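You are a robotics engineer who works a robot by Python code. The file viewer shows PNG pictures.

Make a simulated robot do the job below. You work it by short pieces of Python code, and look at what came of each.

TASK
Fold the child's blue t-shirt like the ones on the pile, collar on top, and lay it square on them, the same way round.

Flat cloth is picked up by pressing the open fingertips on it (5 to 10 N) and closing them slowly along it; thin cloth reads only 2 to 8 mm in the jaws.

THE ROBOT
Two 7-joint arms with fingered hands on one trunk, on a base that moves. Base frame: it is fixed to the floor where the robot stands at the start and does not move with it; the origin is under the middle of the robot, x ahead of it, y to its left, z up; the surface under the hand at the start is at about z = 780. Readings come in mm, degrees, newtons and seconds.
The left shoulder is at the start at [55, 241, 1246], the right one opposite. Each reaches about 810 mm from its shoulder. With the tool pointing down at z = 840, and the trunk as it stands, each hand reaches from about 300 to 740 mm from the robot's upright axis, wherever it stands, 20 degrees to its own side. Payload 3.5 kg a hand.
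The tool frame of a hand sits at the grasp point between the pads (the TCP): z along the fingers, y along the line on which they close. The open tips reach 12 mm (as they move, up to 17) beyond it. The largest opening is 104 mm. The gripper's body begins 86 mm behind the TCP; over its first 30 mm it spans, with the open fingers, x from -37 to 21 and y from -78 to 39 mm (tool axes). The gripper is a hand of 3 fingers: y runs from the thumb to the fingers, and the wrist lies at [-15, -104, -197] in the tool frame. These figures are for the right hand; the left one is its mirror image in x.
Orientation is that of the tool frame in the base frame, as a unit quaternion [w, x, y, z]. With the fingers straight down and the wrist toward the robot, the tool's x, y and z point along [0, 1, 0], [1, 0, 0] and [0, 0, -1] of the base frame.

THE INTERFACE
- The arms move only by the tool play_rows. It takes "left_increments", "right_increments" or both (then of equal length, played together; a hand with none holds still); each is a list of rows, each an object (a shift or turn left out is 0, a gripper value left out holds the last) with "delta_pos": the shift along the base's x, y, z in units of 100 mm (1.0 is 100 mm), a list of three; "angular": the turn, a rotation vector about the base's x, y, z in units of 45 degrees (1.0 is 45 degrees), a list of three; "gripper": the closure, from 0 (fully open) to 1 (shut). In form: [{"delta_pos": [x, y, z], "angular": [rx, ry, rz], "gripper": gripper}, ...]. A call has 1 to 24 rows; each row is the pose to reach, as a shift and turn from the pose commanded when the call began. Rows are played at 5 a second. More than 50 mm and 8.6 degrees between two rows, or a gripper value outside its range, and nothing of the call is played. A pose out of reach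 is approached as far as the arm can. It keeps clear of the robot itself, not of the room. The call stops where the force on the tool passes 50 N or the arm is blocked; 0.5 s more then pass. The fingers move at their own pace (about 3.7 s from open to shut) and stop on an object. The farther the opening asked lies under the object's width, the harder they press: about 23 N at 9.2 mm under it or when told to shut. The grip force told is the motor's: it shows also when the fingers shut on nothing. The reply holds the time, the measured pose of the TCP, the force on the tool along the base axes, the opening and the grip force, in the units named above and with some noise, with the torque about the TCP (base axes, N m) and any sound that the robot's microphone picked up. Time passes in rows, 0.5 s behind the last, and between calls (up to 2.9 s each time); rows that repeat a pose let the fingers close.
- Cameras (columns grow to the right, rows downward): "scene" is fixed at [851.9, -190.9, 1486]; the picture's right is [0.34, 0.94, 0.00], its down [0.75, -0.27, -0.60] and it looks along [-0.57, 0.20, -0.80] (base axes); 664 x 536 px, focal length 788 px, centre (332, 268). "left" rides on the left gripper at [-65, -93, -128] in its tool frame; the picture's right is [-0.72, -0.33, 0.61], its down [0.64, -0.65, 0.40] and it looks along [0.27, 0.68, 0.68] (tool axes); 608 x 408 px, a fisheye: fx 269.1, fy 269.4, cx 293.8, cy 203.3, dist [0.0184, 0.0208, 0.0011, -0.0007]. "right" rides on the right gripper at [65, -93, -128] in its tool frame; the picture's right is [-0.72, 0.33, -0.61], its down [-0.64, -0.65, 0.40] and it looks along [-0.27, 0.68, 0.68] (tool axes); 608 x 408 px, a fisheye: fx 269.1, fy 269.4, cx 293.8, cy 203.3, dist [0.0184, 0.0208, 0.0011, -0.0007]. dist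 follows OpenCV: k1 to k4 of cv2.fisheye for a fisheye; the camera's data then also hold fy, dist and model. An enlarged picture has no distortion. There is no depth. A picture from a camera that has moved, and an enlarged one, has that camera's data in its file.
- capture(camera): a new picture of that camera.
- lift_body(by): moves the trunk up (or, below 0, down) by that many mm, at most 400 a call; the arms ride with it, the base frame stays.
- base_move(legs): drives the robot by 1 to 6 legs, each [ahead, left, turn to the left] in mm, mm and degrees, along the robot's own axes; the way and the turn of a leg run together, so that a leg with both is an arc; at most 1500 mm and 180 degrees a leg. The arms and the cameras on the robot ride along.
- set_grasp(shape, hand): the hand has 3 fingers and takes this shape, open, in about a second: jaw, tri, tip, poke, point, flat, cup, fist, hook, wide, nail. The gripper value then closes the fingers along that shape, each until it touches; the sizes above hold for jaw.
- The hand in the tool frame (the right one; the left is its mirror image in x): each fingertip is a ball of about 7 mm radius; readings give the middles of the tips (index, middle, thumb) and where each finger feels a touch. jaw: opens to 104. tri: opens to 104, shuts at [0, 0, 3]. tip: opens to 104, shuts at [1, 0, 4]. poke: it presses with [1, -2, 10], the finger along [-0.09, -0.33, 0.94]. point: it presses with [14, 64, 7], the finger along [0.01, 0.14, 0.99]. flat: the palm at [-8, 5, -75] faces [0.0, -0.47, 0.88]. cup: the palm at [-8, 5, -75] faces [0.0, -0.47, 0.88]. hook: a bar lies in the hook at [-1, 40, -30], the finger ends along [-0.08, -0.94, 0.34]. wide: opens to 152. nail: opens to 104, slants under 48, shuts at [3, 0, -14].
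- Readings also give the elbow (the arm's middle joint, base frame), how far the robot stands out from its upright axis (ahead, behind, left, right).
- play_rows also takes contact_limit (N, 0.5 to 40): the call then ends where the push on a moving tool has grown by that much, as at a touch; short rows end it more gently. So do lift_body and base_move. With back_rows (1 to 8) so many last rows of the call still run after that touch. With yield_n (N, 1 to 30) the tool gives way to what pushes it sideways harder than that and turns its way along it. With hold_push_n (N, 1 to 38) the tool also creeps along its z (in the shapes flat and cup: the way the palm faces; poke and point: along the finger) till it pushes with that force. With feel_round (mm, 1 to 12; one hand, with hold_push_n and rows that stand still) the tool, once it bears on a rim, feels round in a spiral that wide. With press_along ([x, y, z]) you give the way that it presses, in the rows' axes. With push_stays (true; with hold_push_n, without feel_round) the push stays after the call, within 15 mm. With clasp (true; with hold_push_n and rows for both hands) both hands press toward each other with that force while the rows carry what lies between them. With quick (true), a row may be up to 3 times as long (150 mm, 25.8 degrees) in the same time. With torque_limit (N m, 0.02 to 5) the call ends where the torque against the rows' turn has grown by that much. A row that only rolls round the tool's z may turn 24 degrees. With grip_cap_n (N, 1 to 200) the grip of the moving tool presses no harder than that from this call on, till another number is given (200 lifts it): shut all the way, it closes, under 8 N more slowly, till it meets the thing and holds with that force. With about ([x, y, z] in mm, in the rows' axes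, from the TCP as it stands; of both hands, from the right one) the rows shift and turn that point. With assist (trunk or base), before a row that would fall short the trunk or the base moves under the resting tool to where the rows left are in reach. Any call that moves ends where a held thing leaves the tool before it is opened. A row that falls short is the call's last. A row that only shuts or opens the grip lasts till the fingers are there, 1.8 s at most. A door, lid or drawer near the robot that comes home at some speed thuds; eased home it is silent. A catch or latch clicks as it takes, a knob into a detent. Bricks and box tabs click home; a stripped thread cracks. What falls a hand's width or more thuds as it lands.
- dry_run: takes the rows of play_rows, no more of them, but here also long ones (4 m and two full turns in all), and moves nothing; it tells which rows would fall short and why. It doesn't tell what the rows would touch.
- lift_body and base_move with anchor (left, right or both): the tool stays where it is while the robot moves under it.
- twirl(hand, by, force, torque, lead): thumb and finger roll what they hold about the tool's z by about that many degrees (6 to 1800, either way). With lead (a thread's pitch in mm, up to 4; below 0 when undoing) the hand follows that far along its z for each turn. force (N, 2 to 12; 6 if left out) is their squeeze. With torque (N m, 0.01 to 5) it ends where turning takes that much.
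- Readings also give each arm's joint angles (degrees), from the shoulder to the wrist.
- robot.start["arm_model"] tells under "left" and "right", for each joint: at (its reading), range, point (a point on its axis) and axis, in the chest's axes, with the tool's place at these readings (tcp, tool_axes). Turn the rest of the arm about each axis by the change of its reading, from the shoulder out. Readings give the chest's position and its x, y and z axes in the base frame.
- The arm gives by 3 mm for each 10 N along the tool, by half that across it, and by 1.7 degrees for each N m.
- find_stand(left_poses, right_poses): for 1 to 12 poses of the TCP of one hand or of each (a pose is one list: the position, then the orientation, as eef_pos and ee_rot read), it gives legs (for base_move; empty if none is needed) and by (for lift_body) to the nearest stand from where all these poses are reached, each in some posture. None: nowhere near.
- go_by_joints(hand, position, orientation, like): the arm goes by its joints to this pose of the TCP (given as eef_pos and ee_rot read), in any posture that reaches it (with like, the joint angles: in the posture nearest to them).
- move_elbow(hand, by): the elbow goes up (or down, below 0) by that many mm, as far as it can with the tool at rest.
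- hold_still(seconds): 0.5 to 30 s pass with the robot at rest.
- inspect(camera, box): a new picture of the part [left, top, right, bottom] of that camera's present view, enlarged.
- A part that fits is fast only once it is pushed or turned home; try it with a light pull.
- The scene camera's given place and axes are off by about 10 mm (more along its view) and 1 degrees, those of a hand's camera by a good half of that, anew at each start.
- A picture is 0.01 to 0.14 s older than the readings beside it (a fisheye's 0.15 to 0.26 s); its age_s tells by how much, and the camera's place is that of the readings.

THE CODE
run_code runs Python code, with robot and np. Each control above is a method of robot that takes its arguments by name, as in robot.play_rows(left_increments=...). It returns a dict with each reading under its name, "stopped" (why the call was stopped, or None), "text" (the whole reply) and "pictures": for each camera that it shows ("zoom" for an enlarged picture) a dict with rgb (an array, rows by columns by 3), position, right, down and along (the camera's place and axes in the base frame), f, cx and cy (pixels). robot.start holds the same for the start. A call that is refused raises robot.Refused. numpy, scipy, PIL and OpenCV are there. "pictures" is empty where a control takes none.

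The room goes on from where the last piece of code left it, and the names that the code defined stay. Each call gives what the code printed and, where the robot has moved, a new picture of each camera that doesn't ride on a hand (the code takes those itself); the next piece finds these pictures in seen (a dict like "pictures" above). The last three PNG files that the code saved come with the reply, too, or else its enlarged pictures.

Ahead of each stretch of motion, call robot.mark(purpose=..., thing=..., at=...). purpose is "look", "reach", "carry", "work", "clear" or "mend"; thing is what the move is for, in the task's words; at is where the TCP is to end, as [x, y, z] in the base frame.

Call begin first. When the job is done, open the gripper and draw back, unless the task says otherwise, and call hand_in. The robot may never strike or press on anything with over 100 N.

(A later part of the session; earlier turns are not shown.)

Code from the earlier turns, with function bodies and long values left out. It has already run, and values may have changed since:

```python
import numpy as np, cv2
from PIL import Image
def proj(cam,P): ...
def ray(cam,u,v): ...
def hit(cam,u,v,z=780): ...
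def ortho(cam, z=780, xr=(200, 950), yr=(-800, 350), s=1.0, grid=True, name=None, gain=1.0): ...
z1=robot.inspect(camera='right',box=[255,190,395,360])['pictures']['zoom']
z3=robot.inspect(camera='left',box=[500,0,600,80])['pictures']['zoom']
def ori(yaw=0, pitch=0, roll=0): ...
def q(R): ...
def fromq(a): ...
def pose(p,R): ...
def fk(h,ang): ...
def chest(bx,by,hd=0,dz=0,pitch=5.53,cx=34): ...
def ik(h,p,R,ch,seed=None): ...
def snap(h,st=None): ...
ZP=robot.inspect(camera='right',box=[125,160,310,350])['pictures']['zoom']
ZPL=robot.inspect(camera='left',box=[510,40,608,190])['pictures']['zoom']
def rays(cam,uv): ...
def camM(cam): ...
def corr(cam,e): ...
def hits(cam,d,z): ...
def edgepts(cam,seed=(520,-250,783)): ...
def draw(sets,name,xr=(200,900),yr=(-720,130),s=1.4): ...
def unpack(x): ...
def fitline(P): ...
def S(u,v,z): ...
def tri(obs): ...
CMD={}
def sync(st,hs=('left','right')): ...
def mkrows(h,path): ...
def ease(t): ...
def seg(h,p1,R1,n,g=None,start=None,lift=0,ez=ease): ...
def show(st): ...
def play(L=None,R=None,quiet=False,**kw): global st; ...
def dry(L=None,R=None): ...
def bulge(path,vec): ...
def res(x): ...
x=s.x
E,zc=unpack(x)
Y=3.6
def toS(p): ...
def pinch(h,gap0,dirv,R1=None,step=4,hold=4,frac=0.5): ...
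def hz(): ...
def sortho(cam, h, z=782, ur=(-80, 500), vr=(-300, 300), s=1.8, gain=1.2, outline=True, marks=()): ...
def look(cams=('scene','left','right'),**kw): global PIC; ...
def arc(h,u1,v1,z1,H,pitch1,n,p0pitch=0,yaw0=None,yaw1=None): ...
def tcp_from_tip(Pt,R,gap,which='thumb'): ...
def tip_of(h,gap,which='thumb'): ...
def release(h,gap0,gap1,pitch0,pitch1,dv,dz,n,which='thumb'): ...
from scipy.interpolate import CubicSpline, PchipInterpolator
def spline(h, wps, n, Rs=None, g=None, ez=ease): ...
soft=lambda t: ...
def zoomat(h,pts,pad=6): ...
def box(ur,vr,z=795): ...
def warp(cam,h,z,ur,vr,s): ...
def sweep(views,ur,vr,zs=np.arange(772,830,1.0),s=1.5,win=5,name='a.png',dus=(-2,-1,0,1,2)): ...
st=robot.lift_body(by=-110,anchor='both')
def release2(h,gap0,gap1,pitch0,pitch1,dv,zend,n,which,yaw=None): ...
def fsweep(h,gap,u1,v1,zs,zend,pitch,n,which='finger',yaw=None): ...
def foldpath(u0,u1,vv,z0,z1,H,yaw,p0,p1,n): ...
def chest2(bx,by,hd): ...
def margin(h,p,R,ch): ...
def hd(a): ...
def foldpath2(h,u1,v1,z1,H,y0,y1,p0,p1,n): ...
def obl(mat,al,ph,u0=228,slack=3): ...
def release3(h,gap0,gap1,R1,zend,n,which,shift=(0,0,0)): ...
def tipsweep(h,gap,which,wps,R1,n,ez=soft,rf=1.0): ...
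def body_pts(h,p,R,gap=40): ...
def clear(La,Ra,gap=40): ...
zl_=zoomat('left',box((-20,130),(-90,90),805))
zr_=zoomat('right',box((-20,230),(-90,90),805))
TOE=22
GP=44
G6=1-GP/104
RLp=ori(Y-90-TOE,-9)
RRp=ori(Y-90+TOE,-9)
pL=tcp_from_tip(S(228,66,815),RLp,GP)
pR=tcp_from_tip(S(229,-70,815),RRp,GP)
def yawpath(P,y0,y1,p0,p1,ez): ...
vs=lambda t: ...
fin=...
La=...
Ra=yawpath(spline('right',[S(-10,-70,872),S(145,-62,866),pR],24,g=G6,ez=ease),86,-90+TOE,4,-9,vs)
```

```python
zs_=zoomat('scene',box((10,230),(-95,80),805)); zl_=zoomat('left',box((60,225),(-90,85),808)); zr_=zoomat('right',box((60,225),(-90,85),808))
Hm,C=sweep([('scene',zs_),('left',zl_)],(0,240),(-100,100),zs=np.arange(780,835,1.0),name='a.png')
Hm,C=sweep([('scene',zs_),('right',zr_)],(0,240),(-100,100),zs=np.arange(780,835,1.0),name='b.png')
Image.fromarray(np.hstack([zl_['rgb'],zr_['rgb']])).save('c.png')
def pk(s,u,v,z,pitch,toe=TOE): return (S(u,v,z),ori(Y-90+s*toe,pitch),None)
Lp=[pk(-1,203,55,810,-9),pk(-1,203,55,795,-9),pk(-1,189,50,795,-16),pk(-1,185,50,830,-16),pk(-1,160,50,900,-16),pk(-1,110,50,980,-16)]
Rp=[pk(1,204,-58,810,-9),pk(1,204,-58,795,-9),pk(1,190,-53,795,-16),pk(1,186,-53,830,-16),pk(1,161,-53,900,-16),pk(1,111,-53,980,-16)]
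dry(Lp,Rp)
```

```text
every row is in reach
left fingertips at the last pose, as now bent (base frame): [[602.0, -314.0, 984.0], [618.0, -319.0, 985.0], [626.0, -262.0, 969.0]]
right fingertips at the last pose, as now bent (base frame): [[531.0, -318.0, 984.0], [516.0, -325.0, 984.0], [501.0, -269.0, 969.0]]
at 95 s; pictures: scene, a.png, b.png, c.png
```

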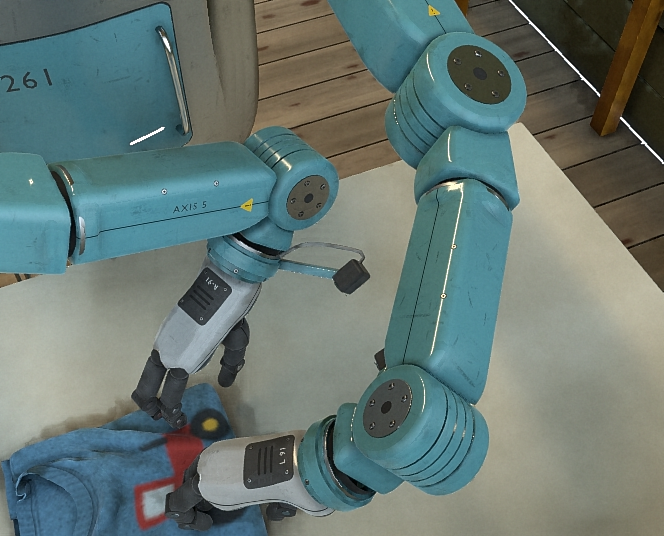

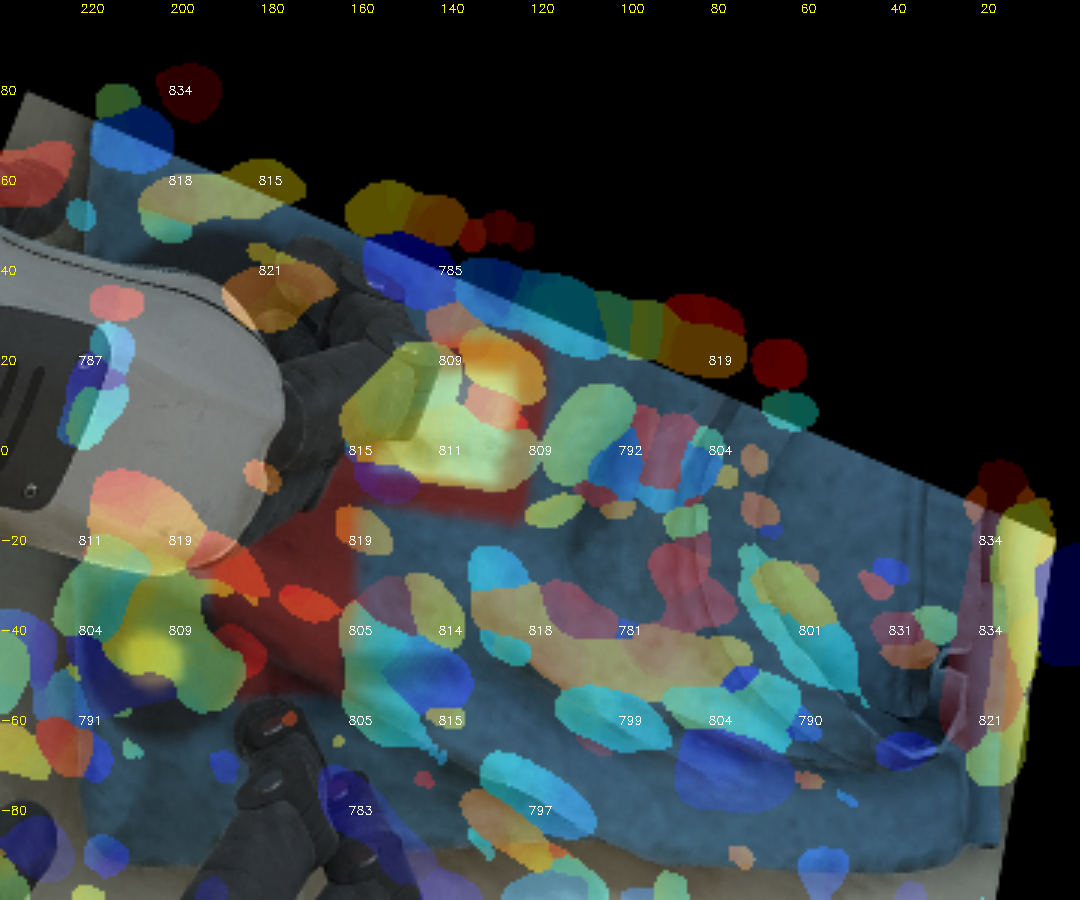

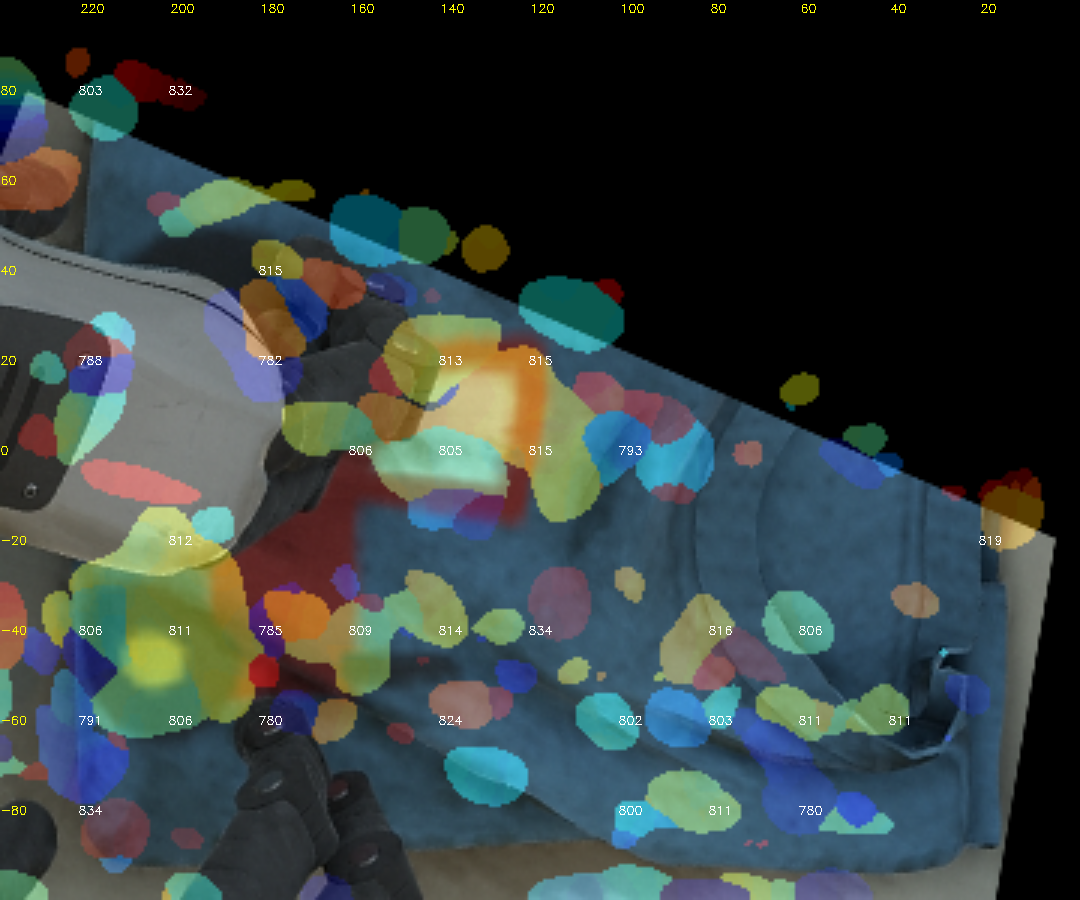

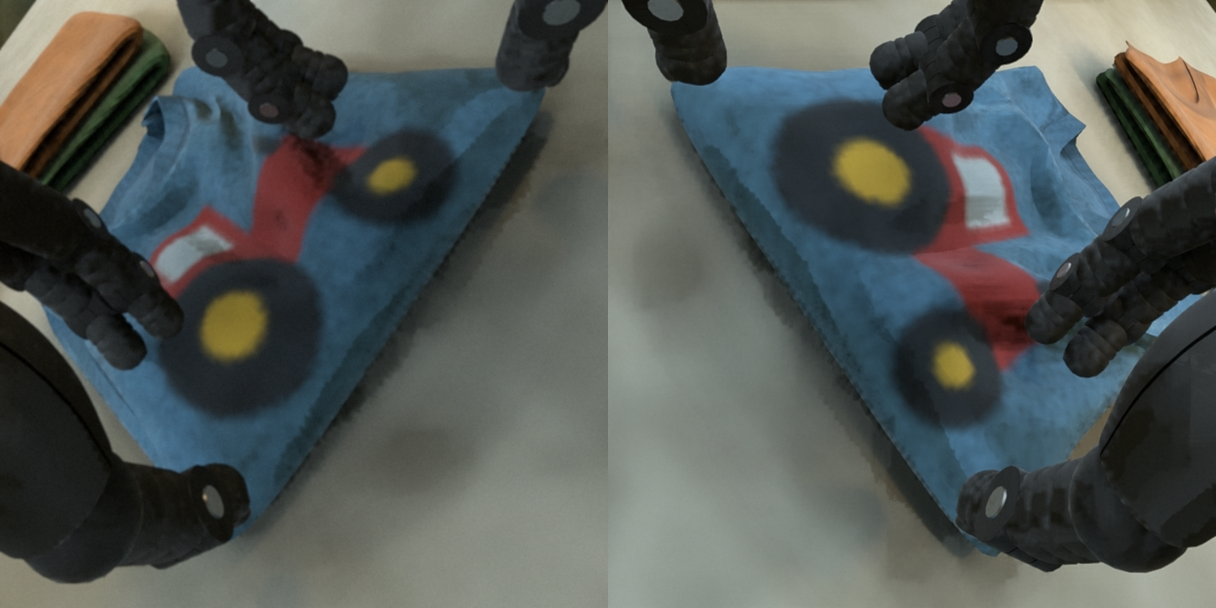

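```python
La=[pk(-1,205,56,z,-9) for z in (824,817,810,805)]+[pk(-1,205,56,803,-9)]*8
Ra=[pk(1,206,-58,z,-9) for z in (824,817,810,805)]+[pk(1,206,-58,803,-9)]*8
play(La[:4],Ra[:4],quiet=True)
play(La[4:],Ra[4:],hold_push_n=7)
za,zb=hz(); zs_=zoomat('scene',box((120,250),(-95,80),805))
```

```text
t 98.6 stopped None
left [616.8, -194.9, 797.5] F [-0.1, 1.1, 5.4] T [0.12, 0.06, 0.0] gap 42.8 gf 0.0 tips [[-6.3, 28.7, 4.3], [10.9, 29.0, 4.4], [-0.4, -30.0, 2.7]] 
    J [78.1, 9.7, -75.1, 46.4, 113.0, -75.0, -87.0] elb [424.0, 48.0, 1025.0] err [ 0.4 -1.3 -5.5] [-0.2 -0.4  0.2]
right [502.4, -200.6, 797.4] F [-0.1, 1.3, 7.1] T [0.11, 0.08, -0.02] gap 43.6 gf 0.2 tips [[5.2, 28.9, 3.9], [-11.4, 28.5, 4.8], [-0.2, -29.9, 2.7]] 
    J [90.5, -15.5, -111.0, 77.5, 71.6, -114.3, 164.2] elb [449.0, -350.0, 1073.0] err [-0.2 -0.8 -5.6] [ 0.4 -0.1 -0.1]
  | left_mean force: [0.33, 0.97, 5.43]
  | left_touch: [-, -, [-3.6, -34.4, 11.9]]
  | right_mean force: [0.25, 0.61, 5.87]
  | right_touch: [-, -, [4.5, -34.3, 12.4]]
  | left joints allow a turn about the tool's z of: [10.0, -100.0]
  | right joints allow a turn about the tool's z of: [10.0, -150.0]
  | trunk travel left (down, up): [-232.0, 522.0]
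  | robot x, y, heading: [74.3, -239.7, 4.3]
  | chest position: [142.7, -237.6, 1138.4]
  | chest axes: [[0.9796, 0.0727, -0.1872], [-0.074, 0.9973, -0.0002], [0.1867, 0.014, 0.9823]]
at 99 s; pictures: scene, 223_zoom.png, 224_zoom.png, 226_zoom.png
```

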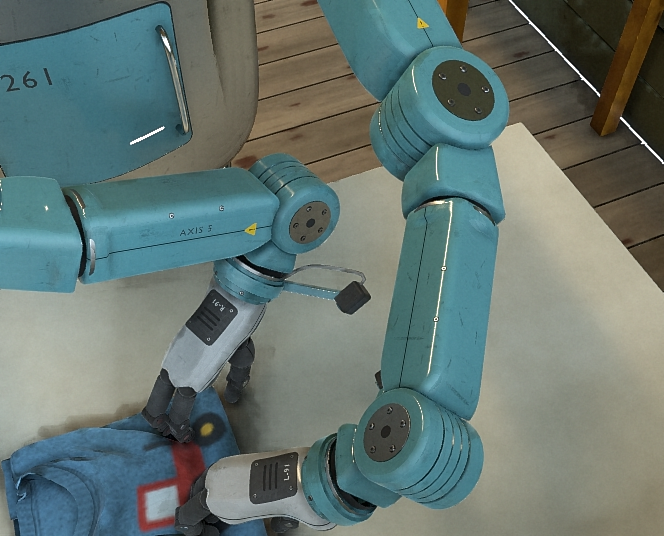

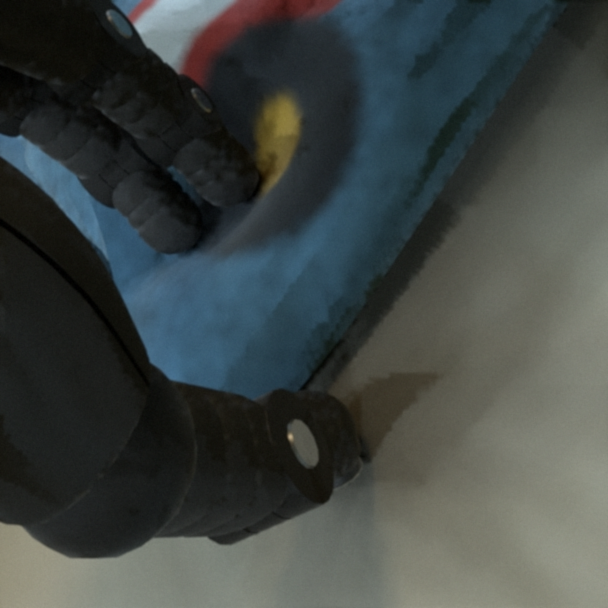

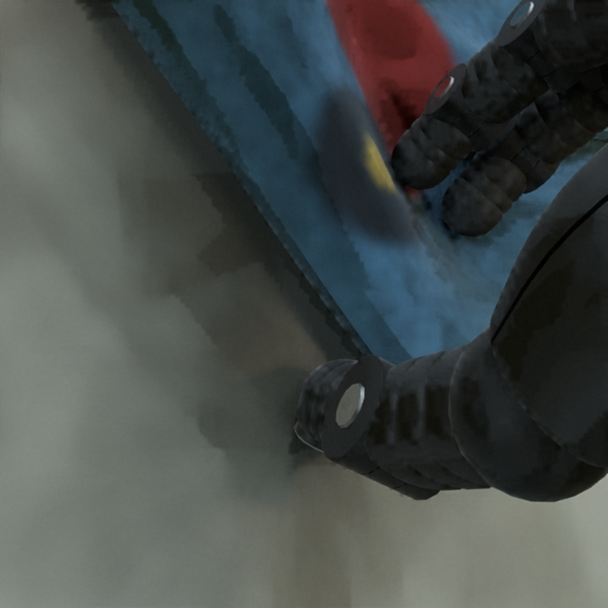

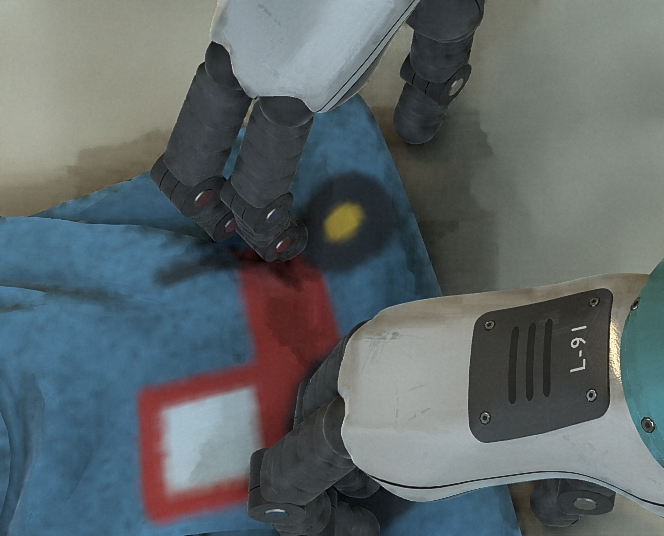

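```python
CMD['left'][0]=np.array([616.6,-194.6,795.8]); CMD['right'][0]=np.array([502.4,-200.4,795.4])
def pinch2(h,yaw,gap0,p0_,p1_,step=3.3,hold=4,gend=12,frac=0.45):
    p0=CMD[h][0]; out=[]; allg=list(np.arange(gap0-step,gend,-step)); n=len(allg); allg+=[gend]*hold
    for i,gp in enumerate(allg):
        g=1-gp/104 if i<n else 1.0; t=(gap0-gp)/(gap0-gend)
        out.append((p0+hd(yaw)*(gap0-gp)*frac+np.array([0,0,-1.0*t]),ori(Y+yaw,p0_+(p1_-p0_)*t),g))
    return out
La=pinch2('left',-90-TOE,44,-9,-13); Ra=pinch2('right',-90+TOE,44,-9,-13)
dry(La,Ra)
robot.mark(purpose='reach',thing="folded blue t-shirt, pinch the fold end",at=[float(a) for a in La[-1][0]])
play(La,Ra,hold_push_n=7)
za,zb=hz(); zs_=zoomat('scene',box((10,250),(-95,80),805))
```

```text
every row is in reach
left fingertips at the last pose, as now bent (base frame): [[597.0, -234.0, 796.0], [613.0, -240.0, 796.0], [621.0, -181.0, 784.0]]
right fingertips at the last pose, as now bent (base frame): [[526.0, -238.0, 796.0], [512.0, -245.0, 796.0], [497.0, -188.0, 784.0]]
t 101.9 stopped None
left [611.8, -209.0, 795.8] F [0.5, 1.4, 7.6] T [-0.05, 0.07, -0.02] gap 9.4 gf 22.8 tips [[-4.8, 9.7, 3.9], [10.3, 8.5, 2.7], [-2.1, -7.4, 1.6]] 
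    J [76.4, 8.3, -73.1, 44.5, 114.6, -75.3, -89.2] elb [422.0, 41.0, 1017.0] err [-0.3 -0.7  1. ] [-0.1 -0.5  0. ]
right [509.5, -213.4, 796.0] F [1.8, 1.9, 8.9] T [-0.14, -0.06, 0.04] gap 8.3 gf 22.9 tips [[4.7, 9.4, 1.9], [-10.8, 10.5, 2.9], [0.8, -8.8, 1.4]] 
    J [90.2, -16.0, -113.2, 76.3, 70.6, -116.1, 163.8] elb [448.0, -348.0, 1071.0] err [ 0.9 -0.   1.6] [ 0.4 -0.3 -0.2]
  | left_mean force: [0.1, 1.97, 7.14]
  | right_mean force: [1.33, 1.99, 7.63]
  | left joints allow a turn about the tool's z of: [10.0, -50.0]
  | right joints allow a turn about the tool's z of: [10.0, -150.0]
  | trunk travel left (down, up): [-232.0, 522.0]
  | robot x, y, heading: [74.3, -239.7, 4.3]
  | chest position: [142.7, -237.6, 1138.5]
  | chest axes: [[0.9796, 0.0726, -0.1872], [-0.074, 0.9973, -0.0002], [0.1866, 0.0141, 0.9823]]
at 102 s; pictures: scene, 230_zoom.png, 231_zoom.png, 233_zoom.png
```

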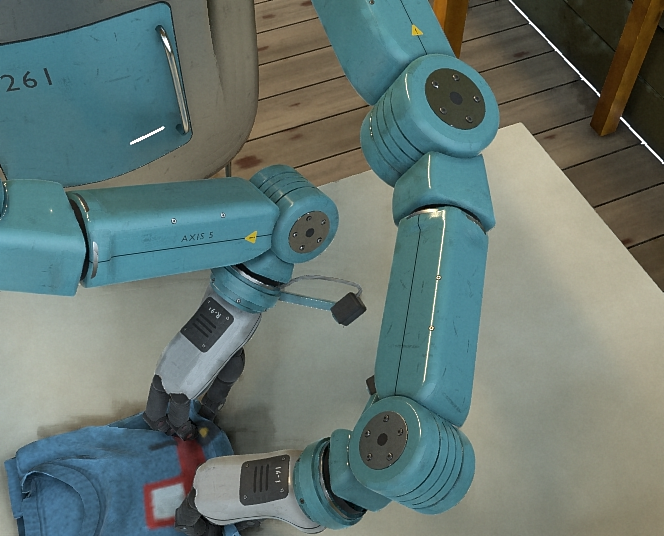

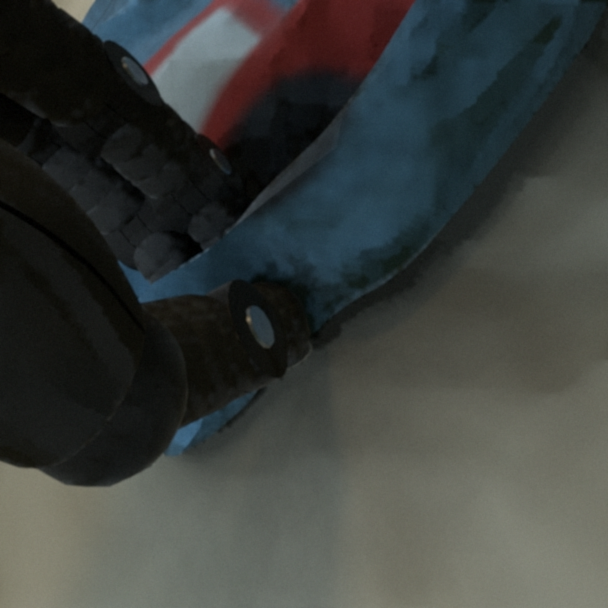

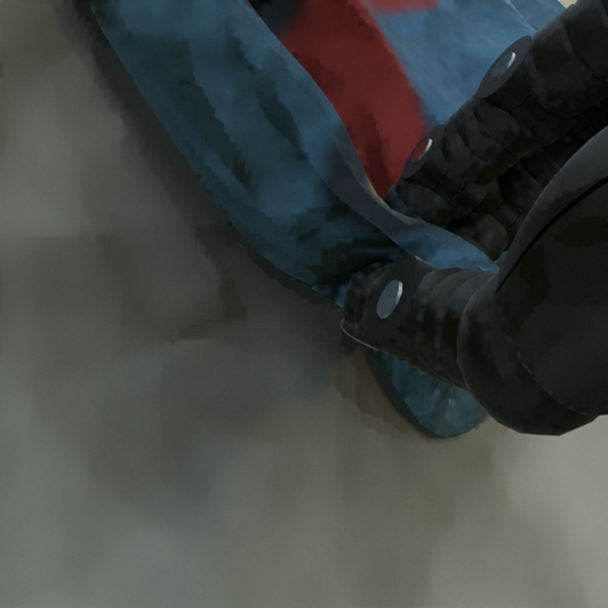

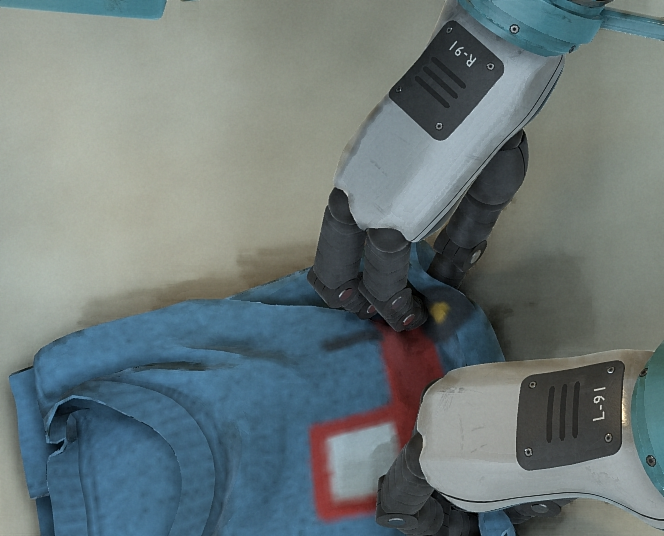

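```python
def shifted(c,d): c=dict(c); c['position']=c['position']+np.r_[d,0]; return c
zp=shifted(corr(ZP,E['right']),x[21:23]); zl=shifted(corr(ZPL,E['left']),x[19:21]); z1c=corr(z1,E['right']); z3c=corr(z3,E['left'])
print('collar L',tri([(zp,(450,75)),(zl,(385,416)),(z3c,(422,332))]),'collar R',tri([(zp,(542,190)),(zl,(552,321))]))
print('far L',tri([(zp,(398,42)),(zl,(357,451)),(z3c,(389,379))]))
print('near L',tri([(zp,(113,226)),(z1c,(156,268))]),'near R',tri([(zp,(366,504)),(z1c,(364,491))]))
PP={n:hit(zp,*p,z=812) for n,p in dict(farL=(398,42),farR=(565,256),nearL=(113,222),nearR=(366,505),cL=(450,75),cR=(542,190),nearM=(222,385)).items()}
for n,p in PP.items(): print(n,p.round())
ang=lambda d:np.degrees(np.arctan2(d[1],d[0]))
print(ang(PP['farL']-PP['nearL']),ang(PP['farR']-PP['nearR']),ang(PP['nearL']-PP['nearR'])-90,ang(PP['cL']-PP['cR'])-90,np.linalg.norm(PP['nearL']-PP['nearR']),np.linalg.norm(PP['farL']-PP['farR']))
ortho(zp,z=812,xr=(400,740),yr=(-720,-400),s=2.5,name='a.png');
print(toS(st['left_eef_pos']),toS(st['right_eef_pos']))
```

```text
collar L [ 678.25372935 -524.31371345  807.34265874] collar R [ 660.62687769 -623.18554545  808.30920691]
far L [ 664.02549662 -485.01505458  808.76184221]
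near L [ 473.91619421 -456.44728973  808.69550879] near R [ 444.32795058 -627.93880129  809.77514622]
farL [ 666. -485.  812.]
farR [ 632. -661.  812.]
nearL [ 473. -456.  812.]
nearR [ 444. -627.  812.]
cL [ 677. -524.  812.]
cR [ 660. -623.  812.]
nearM [ 448. -539.  812.]
-8.698883115487838 -10.105946115328837 -9.687493451427002 -10.072168346357628 173.70036752776537 178.52510662534638
[189.95512386  50.43075233 795.8       ] [191.98727641 -51.94366028 796.        ]
at 102 s; pictures: a.png
```

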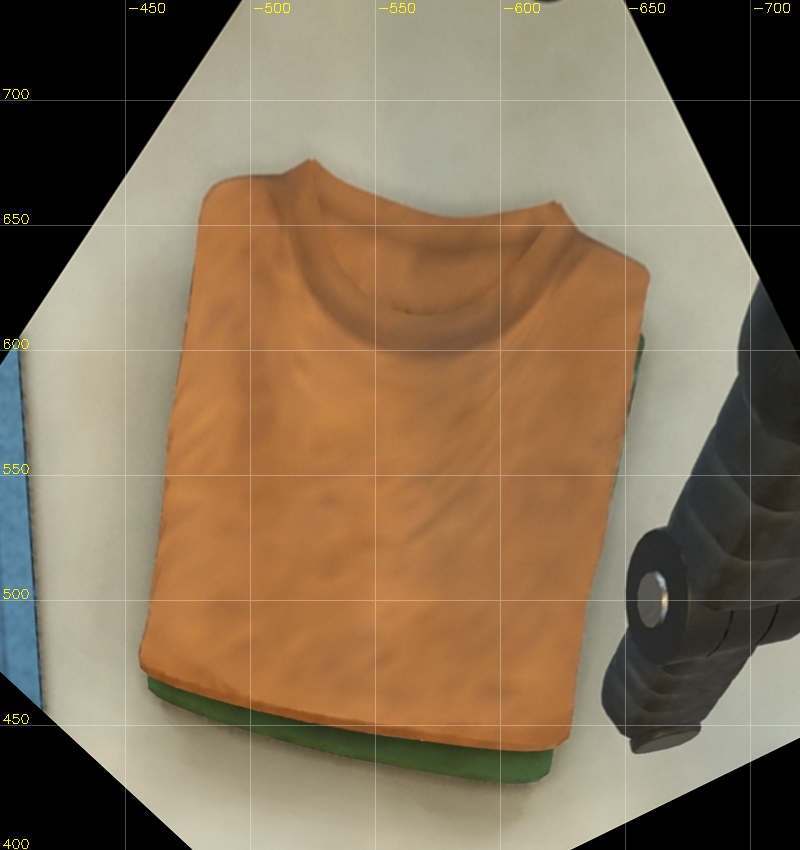

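```python
PH=-9.6; A=np.array([np.cos(np.radians(PH)),np.sin(np.radians(PH))]); B=np.array([-A[1],A[0]]); Pn=np.array([450,-540.5])
def Pl(a,b,z): return np.r_[Pn+a*A+b*B,z]
def toP(p): p=np.array(p,float); return np.r_[(p[:2]-Pn)@A,(p[:2]-Pn)@B,p[2:]]
HW=51.5
def both(M,psi,pitch,g=None,hw=None):
    hw=HW if hw is None else hw
    a=np.array([np.cos(np.radians(psi)),np.sin(np.radians(psi)),0]); b=np.array([-a[1],a[0],0])
    return (np.array(M)+a*1+b*hw,ori(psi-TOE,pitch),g),(np.array(M)-a*1-b*hw,ori(psi+TOE,pitch),g)
T2=[both(Pl(200,2,1015),PH,-25),both(Pl(110,2,920),PH,-25),both(Pl(34,2,830),PH,-15),both(Pl(-20,2,880),PH,0)]
for b in [(74,-420,4.3),(40,-440,0),(20,-460,-9),(40,-420,-9),(60,-380,-15),(0,-450,-5)]:
    print(b,[margin(h,p,R,chest2(*b)) for t in T2 for h,(p,R,_) in zip(('left','right'),t)])
```

```text
(74, -420, 4.3) ['  25(j2)', '  12(j4)', '  31(j4)', '  -5(j4)', '  27(j4)', '  -6(j4)', '  21(j4)', ' -17(j4)']
(40, -440, 0) ['  32(j2)', '  24(j4)', '  30(j4)', '   6(j4)', '  25(j4)', '   3(j4)', '  20(j4)', '  -5(j4)']
(20, -460, -9) ['  42(j4)', '  39(j4)', '  22(j4)', '  20(j4)', '  18(j4)', '  15(j4)', '  11(j4)', '   8(j4)']
(40, -420, -9) ['  38(j2)', '  33(j4)', '  24(j4)', '  14(j4)', '  20(j4)', '  10(j4)', '  14(j4)', '   2(j4)']
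(60, -380, -15) ['  32(j6)', '  36(j4)', '  20(j4)', '  16(j4)', '  18(j4)', '  11(j4)', '  13(j4)', '   2(j4)']
(0, -450, -5) ['  41(j2)', '  39(j4)', '  32(j4)', '  20(j4)', '  26(j4)', '  15(j4)', '  20(j4)', '   8(j4)']
at 102 s; pictures: none, as the robot has not moved
```

```python
CMD['left'][0]=np.array([612.0,-208.6,793.6]); CMD['right'][0]=np.array([508.9,-213.4,793.4])
M0=(CMD['left'][0]+CMD['right'][0])/2; m0=toS(M0); print(m0)
cs=PchipInterpolator([0,0.15,0.5,0.8,1],[[m0[0],m0[1],m0[2]],[m0[0]-2,m0[1],825],[170,0,900],[145,2,965],[135,8,1010]])
La=[];Ra=[]
for i in range(1,17):
    t=0.25*i/16+0.75*ease(i/16); l,r=both(S(*cs(t)),Y-90+12*max(0,(t-0.75)/0.25)**2,-13-2*t); La.append(l); Ra.append(r)
print(La[0][0]-CMD['left'][0],Ra[0][0]-CMD['right'][0]); dry(La,Ra); print(clear(La,Ra,10))
robot.mark(purpose='carry',thing="folded blue t-shirt to the pile",at=[float(a) for a in Pl(34,2,830)])
play(La,Ra)
l=snap('left'); r=snap('right')
Image.fromarray(np.clip(np.vstack([l['rgb']*1.3,r['rgb']*1.2]),0,255).astype(np.uint8)).resize((912,1224),Image.LANCZOS).save('c.png')
```

```text
[191.18336359  -0.94350122 793.5       ]
[-0.08374326 -0.2452135   4.66790247] [0.09392267 0.08341644 4.86790247]
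every row is in reach
left fingertips at the last pose, as now bent (base frame): [[617.0, -263.0, 1008.0], [633.0, -264.0, 1008.0], [622.0, -246.0, 1005.0]]
right fingertips at the last pose, as now bent (base frame): [[532.0, -285.0, 1008.0], [521.0, -295.0, 1008.0], [519.0, -273.0, 1004.0]]
[28, 28, 28, 28, 28, 28, 29, 29, 29, 29, 29, 30, 30, 30, 30, 30]
t 105.5 stopped None
left [622.3, -253.5, 1008.4] F [0.4, 0.2, -0.2] T [0.0, 0.08, -0.06] gap 5.0 gf 22.9 tips [[-0.4, 9.9, 3.9], [12.2, 7.7, 2.8], [-0.6, -7.6, 2.1]] 
    J [93.7, 12.9, -68.5, 65.1, 115.4, -71.3, -53.3] elb [441.0, 67.0, 1107.0] err [-0.5  0.1 -1.6] [-0.1 -0.3  0.2]
right [522.1, -280.3, 1008.7] F [0.4, 0.0, -1.1] T [-0.07, -0.05, -0.05] gap 6.5 gf 23.1 tips [[10.3, 7.6, 3.0], [-10.7, 8.6, 3.1], [2.2, -8.3, 0.9]] 
    J [132.7, -0.8, -110.0, 107.7, 94.8, -110.5, 154.0] elb [439.0, -426.0, 1285.0] err [-0.9 -0.9 -1.3] [0.2 0.2 0. ]
  | left joints allow a turn about the tool's z of: [30.0, -180.0]
  | right joints allow a turn about the tool's z of: [50.0, -310.0]
  | trunk travel left (down, up): [-232.0, 522.0]
  | robot x, y, heading: [74.3, -239.7, 4.3]
  | chest position: [143.3, -237.7, 1137.8]
  | chest axes: [[0.9795, 0.0727, -0.1881], [-0.074, 0.9973, 0.0], [0.1876, 0.0139, 0.9821]]
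at 106 s; pictures: scene, c.png
```

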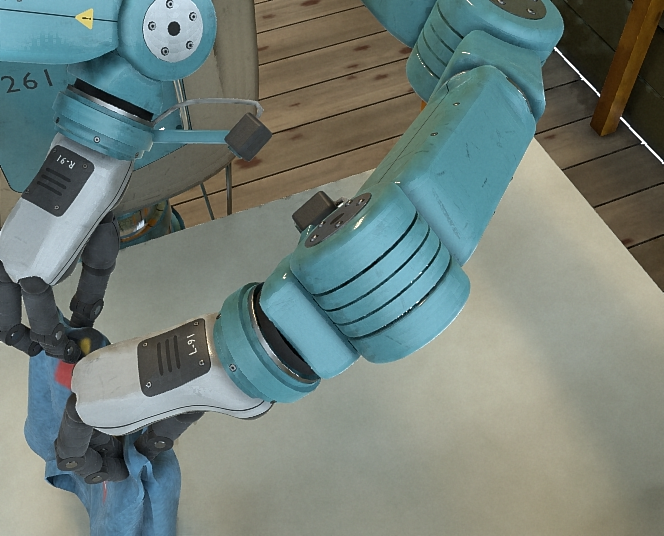

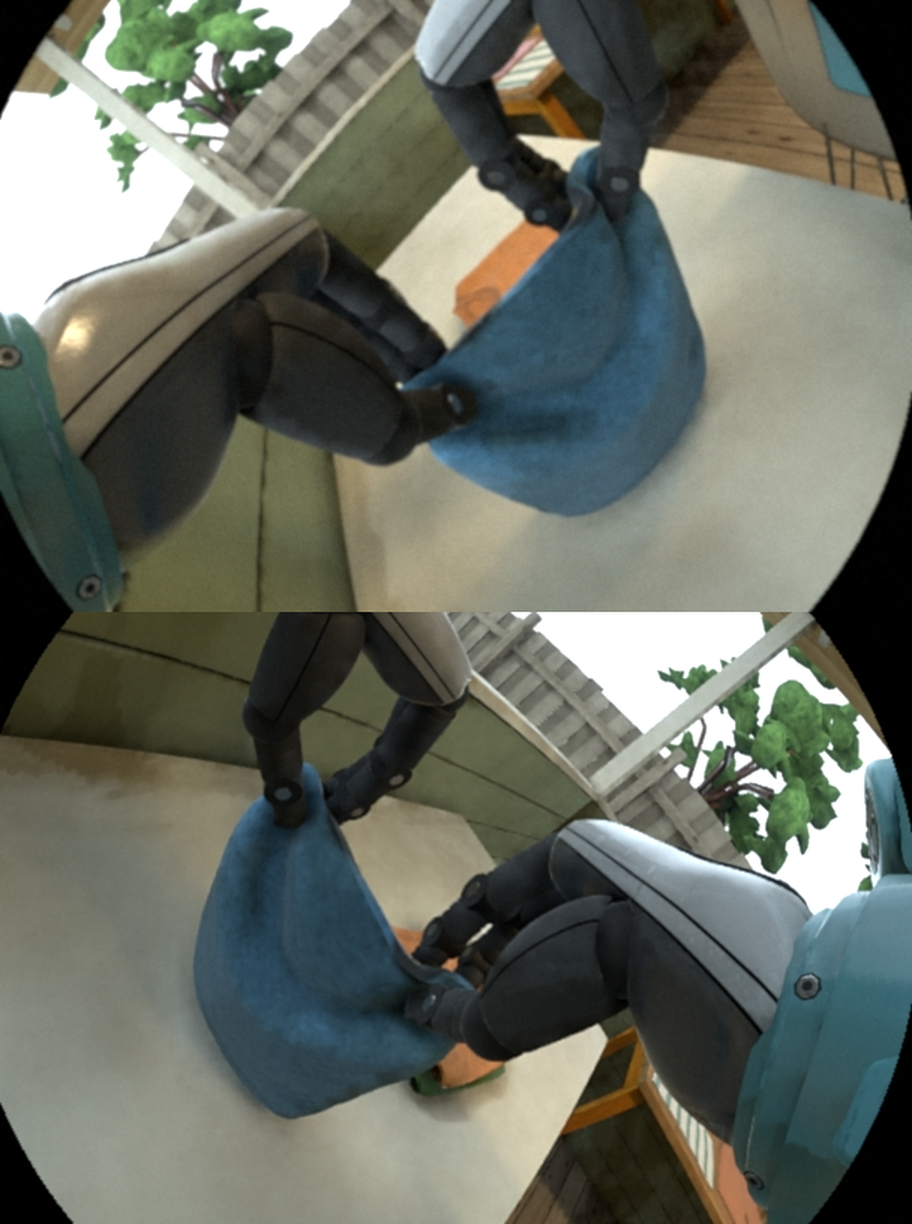

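```python
M0=(CMD['left'][0]+CMD['right'][0])/2; M1=np.array([695,-252,1045]); ps0=Y-90+12; ps1=0.7
La=[];Ra=[]; n=17
for i in range(1,n+1):
    t=0.2*i/n+0.8*ease(i/n); M=M0+(M1-M0)*t; M[2]=M0[2]+(M1[2]-M0[2])*min(1,t*2.2)
    l,r=both(M,ps0+(ps1-ps0)*t,-15-7*t); La.append(l); Ra.append(r)
txt=robot.dry_run(left_increments=mkrows('left',La),right_increments=mkrows('right',Ra))['text']; print(txt,clear(La,Ra,10))
if 'every row is in reach' in txt:
    play(La,Ra)
    if st['stopped'] is None:
        b0=np.array(st['robot x, y, heading']); d=np.array([10,-450])-b0[:2]; mid=np.radians((b0[2]-6)/2)
        leg=[float(d@[np.cos(mid),np.sin(mid)]),float(d@[-np.sin(mid),np.cos(mid)]),float(-6-b0[2])]; print(leg)
        st=robot.base_move(legs=[leg]); sync(st); show(st)
l=snap('left'); r=snap('right')
Image.fromarray(np.clip(np.vstack([l['rgb']*1.3,r['rgb']*1.2]),0,255).astype(np.uint8)).resize((912,1224),Image.LANCZOS).save('c.png')
```

```text
every row is in reach
left fingertips at the last pose, as now bent (base frame): [[705.0, -205.0, 1043.0], [708.0, -192.0, 1043.0], [689.0, -198.0, 1038.0]]
right fingertips at the last pose, as now bent (base frame): [[699.0, -292.0, 1044.0], [707.0, -310.0, 1044.0], [688.0, -305.0, 1039.0]] [30, 31, 31, 31, 32, 33, 33, 34, 35, 36, 36, 37, 37, 38, 38, 38, 39]
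t 112.5 stopped None
left [695.7, -200.5, 1043.1] F [-0.2, 0.3, 0.0] T [-0.01, 0.02, -0.01] gap 4.1 gf 23.6 tips [[-2.3, 9.3, 2.9], [12.0, 9.3, 3.6], [2.2, -8.3, 1.8]] 
    J [103.6, 25.0, -83.6, 99.3, 45.4, -60.4, 59.8] elb [422.0, 126.0, 1151.0] err [ 0.3 -0.  -1.9] [-0.  -0.1  0. ]
right [694.6, -304.2, 1043.0] F [-1.6, 0.6, -0.2] T [-0.06, -0.12, -0.17] gap 5.9 gf 23.3 tips [[10.3, 7.6, 3.0], [-10.5, 7.6, 3.6], [2.5, -8.2, 1.9]] 
    J [134.3, 37.0, -121.7, 110.5, 49.7, -42.2, 81.6] elb [415.0, -621.0, 1262.0] err [-0.  -0.7 -2. ] [-0.1  0.4  0.1]
  | left joints allow a turn about the tool's z of: [110.0, -130.0]
  | right joints allow a turn about the tool's z of: [140.0, -20.0]
  | trunk travel left (down, up): [-232.0, 522.0]
  | robot x, y, heading: [74.3, -239.7, 4.3]
  | chest position: [143.9, -237.6, 1137.4]
  | chest axes: [[0.9793, 0.0727, -0.1889], [-0.074, 0.9973, -0.0001], [0.1884, 0.0141, 0.982]]
[-61.173175496202575, -211.23073308519955, -10.3]
t 114.5 stopped None
left [628.3, -518.2, 1043.3] F [0.3, 0.4, -0.5] T [-0.05, 0.04, -0.04] gap 1.6 gf 22.5 tips [[-2.8, 6.0, 2.9], [10.4, 9.4, 3.9], [3.2, -9.0, 3.1]] 
    J [103.7, 25.0, -83.6, 99.3, 45.4, -60.5, 59.8] elb [418.0, -148.0, 1151.0] err [0. 0. 0.] [0. 0. 0.]
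right [608.8, -620.3, 1043.6] F [-1.1, 1.0, -0.7] T [-0.07, -0.14, -0.16] gap 5.9 gf 23.0 tips [[10.3, 7.6, 3.0], [-10.5, 7.6, 3.6], [2.5, -8.2, 1.9]] 
    J [134.3, 37.0, -121.7, 110.5, 49.7, -42.2, 81.6] elb [276.0, -881.0, 1262.0] err [0. 0. 0.] [0. 0. 0.]
  | trunk travel left (down, up): [-231.0, 523.0]
  | robot x, y, heading: [14.3, -449.9, -5.9]
  | chest position: [78.8, -456.0, 1137.5]
  | chest axes: [[0.9765, -0.1037, -0.1887], [0.1057, 0.9944, 0.0003], [0.1876, -0.0203, 0.982]]
at 115 s; pictures: scene, c.png
```

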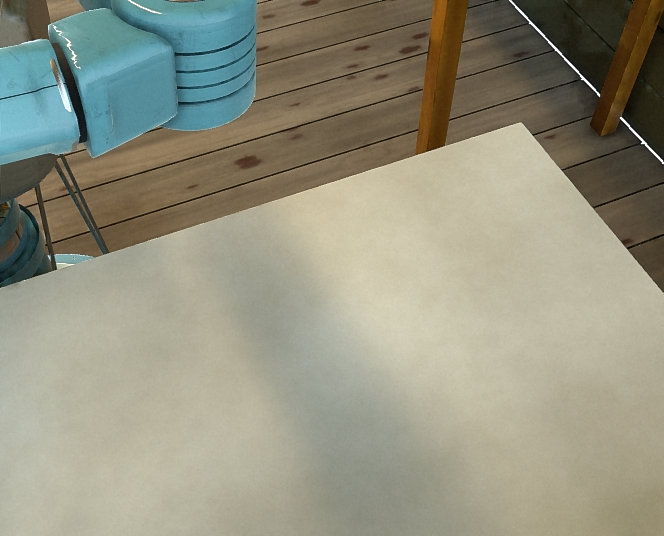

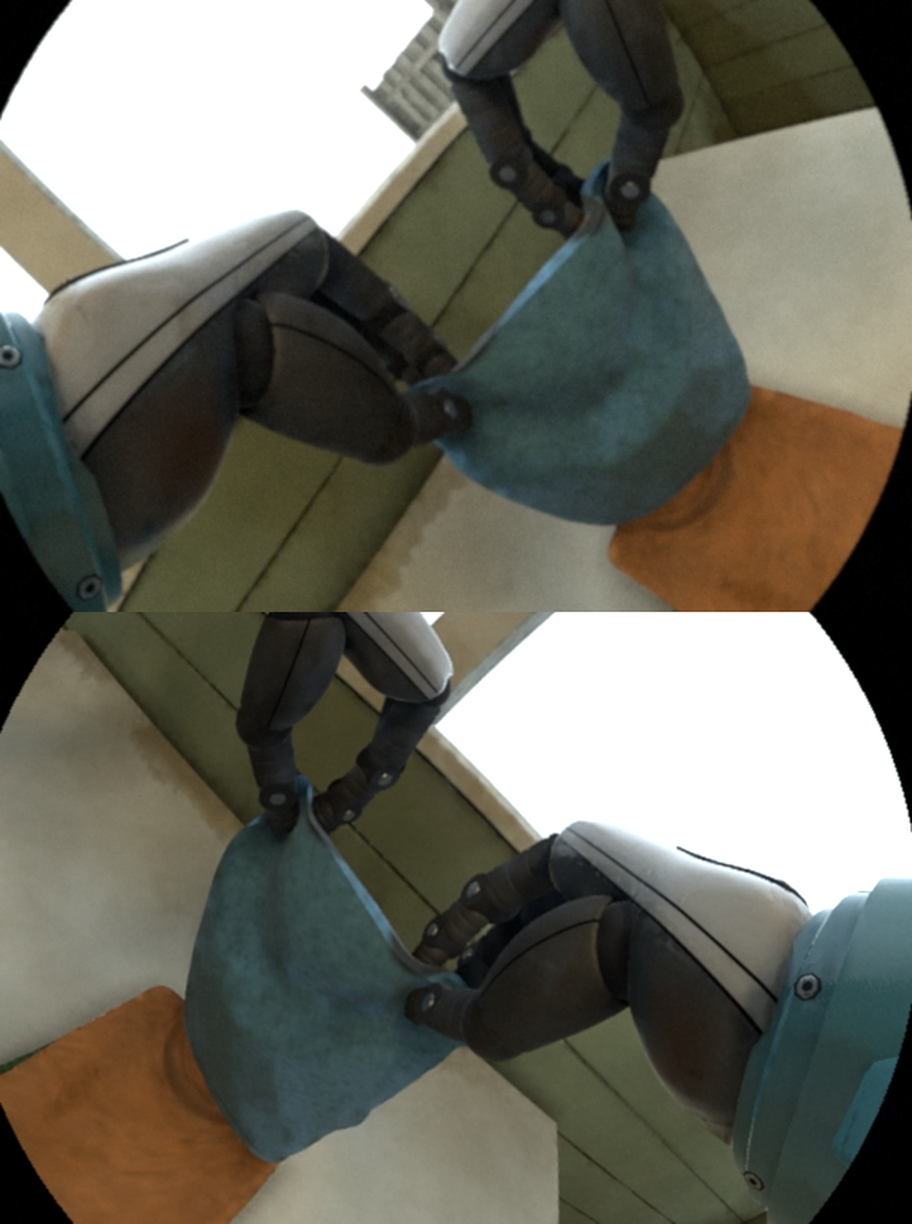

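```python
lc=corr(l,E['left']); rc=corr(r,E['right'])
print('hem L',toP(tri([(lc,(610/1.5,523/1.5)),(rc,(186/1.5,400/1.5))])),'hem R',toP(tri([(lc,(748/1.5,392/1.5)),(rc,(265/1.5,549/1.5))])))
M0=toP((CMD['left'][0]+CMD['right'][0])/2); print(M0)
ZT=811
W=np.array([M0,[212,1.5,ZT+226],[226,1.5,ZT+208],[216,1.5,ZT+194],[180,1.5,ZT+186],[130,1.5,ZT+148],[85,1.5,ZT+104],[51,1.5,ZT+60],[36,1.5,ZT+33],[32,1.5,ZT+23]])
tk=np.array([0,3.5,5.5,7.2,9.5,12.5,15.5,18.7,21.7,24])
cs=CubicSpline(tk,W,bc_type='clamped')
La=[];Ra=[]
for i in range(1,25):
    a_,b_=both(Pl(*cs(i)),PH,-22+7*ease(max(0,(i-12)/12))); La.append(a_); Ra.append(b_)
txt=robot.dry_run(left_increments=mkrows('left',La),right_increments=mkrows('right',Ra))['text']; print(txt)
robot.mark(purpose='carry',thing="folded blue t-shirt onto the pile",at=[float(a) for a in La[-1][0]])
if 'every row is in reach' in txt: play(La,Ra)
def portho(cam,h,z,ar=(-60,280),br=(-150,150),s=3,gain=1.2,marks=()):
    c=corr(cam,E[h]); as_=np.arange(ar[1],ar[0],-1/s); bs=np.arange(br[1],br[0],-1/s)
    BB,AA=np.meshgrid(bs,as_); P=np.concatenate([Pn+AA[...,None]*A+BB[...,None]*B,np.full(AA.shape+(1,),z)],-1)
    w=proj(c,P).astype(np.float32); im=np.clip(cv2.remap(cam['rgb'],w[...,0],w[...,1],cv2.INTER_CUBIC)*gain,0,255).astype(np.uint8)
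    px=lambda a,b:(int(round((br[1]-b)*s)),int(round((ar[1]-a)*s))); o=im.copy()
    for a in range(int(np.ceil(ar[0]/50))*50,ar[1],50):
        cv2.line(o,px(a,br[0]),px(a,br[1]),(255,255,255),1)
        for t in(o,im): cv2.putText(t,str(a),(2,px(a,0)[1]-2),0,0.45,(255,255,0),1)
    for b in range(int(np.ceil(br[0]/50))*50,br[1],50):
        cv2.line(o,px(ar[0],b),px(ar[1],b),(255,255,255),1)
        for t in(o,im): cv2.putText(t,str(b),(px(0,b)[0]+2,12),0,0.45,(255,255,0),1)
    im=cv2.addWeighted(im,0.8,o,0.2,0)
    cv2.polylines(im,[np.array([px(*toP(PP[k])[:2]) for k in('nearL','farL','cL','cR','farR','nearR','nearM')])],True,(255,0,0),1)
    for a,b in marks: cv2.circle(im,px(a,b),4,(255,255,0),1)
    return im
def plook(z=825):
    global l,r
    l=snap('left'); r=snap('right')
    Image.fromarray(np.hstack([portho(l,'left',z,s=2,gain=1.4),portho(r,'right',z,s=2,gain=1.3)])).save('a.png')
    Image.fromarray(np.clip(np.vstack([l['rgb']*1.3,r['rgb']*1.2]),0,255).astype(np.uint8)).resize((912,1224),Image.LANCZOS).save('c.png')
plook()
```

```text
hem L [228.16846899  72.35457964 779.82287537] hem R [175.74875362 -79.63795791 817.00685649]
[ 170.98423352   -0.23851381 1043.45      ]
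every row is in reach
left fingertips at the last pose, as now bent (base frame): [[497.0, -499.0, 833.0], [505.0, -490.0, 832.0], [487.0, -486.0, 829.0]]
right fingertips at the last pose, as now bent (base frame): [[479.0, -583.0, 833.0], [483.0, -603.0, 833.0], [465.0, -593.0, 830.0]]
t 121.2 stopped None
left [493.0, -494.6, 839.2] F [2.9, -0.9, 9.7] T [0.05, -0.04, 0.03] gap 1.6 gf 23.1 tips [[-2.8, 6.0, 2.9], [10.4, 9.4, 3.9], [3.2, -9.0, 3.1]] 
    J [79.3, 29.6, -95.7, 121.4, 13.8, -70.0, 79.5] elb [391.0, -123.0, 1031.0] err [ 1.6 -0.9  5.2] [-0.6 -0.5 -0.2]
right [473.5, -595.2, 838.2] F [1.9, -0.2, 8.0] T [0.0, -0.16, -0.09] gap 6.1 gf 23.3 tips [[10.3, 7.6, 3.0], [-9.5, 8.1, 2.3], [3.1, -8.1, 2.6]] 
    J [103.9, 37.5, -125.1, 131.1, 10.2, -66.7, 105.9] elb [308.0, -888.0, 1132.0] err [ 1.3 -0.2  4.2] [ 0.1 -0.7 -0.2]
  | left joints allow a turn about the tool's z of: [70.0, -100.0]
  | right joints allow a turn about the tool's z of: [90.0, -350.0]
  | trunk travel left (down, up): [-231.0, 523.0]
  | robot x, y, heading: [10.9, -448.4, -6.4]
  | chest position: [77.9, -456.1, 1138.6]
  | chest axes: [[0.9768, -0.1039, -0.1872], [0.1057, 0.9944, 0.0], [0.1862, -0.0198, 0.9823]]
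at 121 s; pictures: scene, a.png, c.png
```

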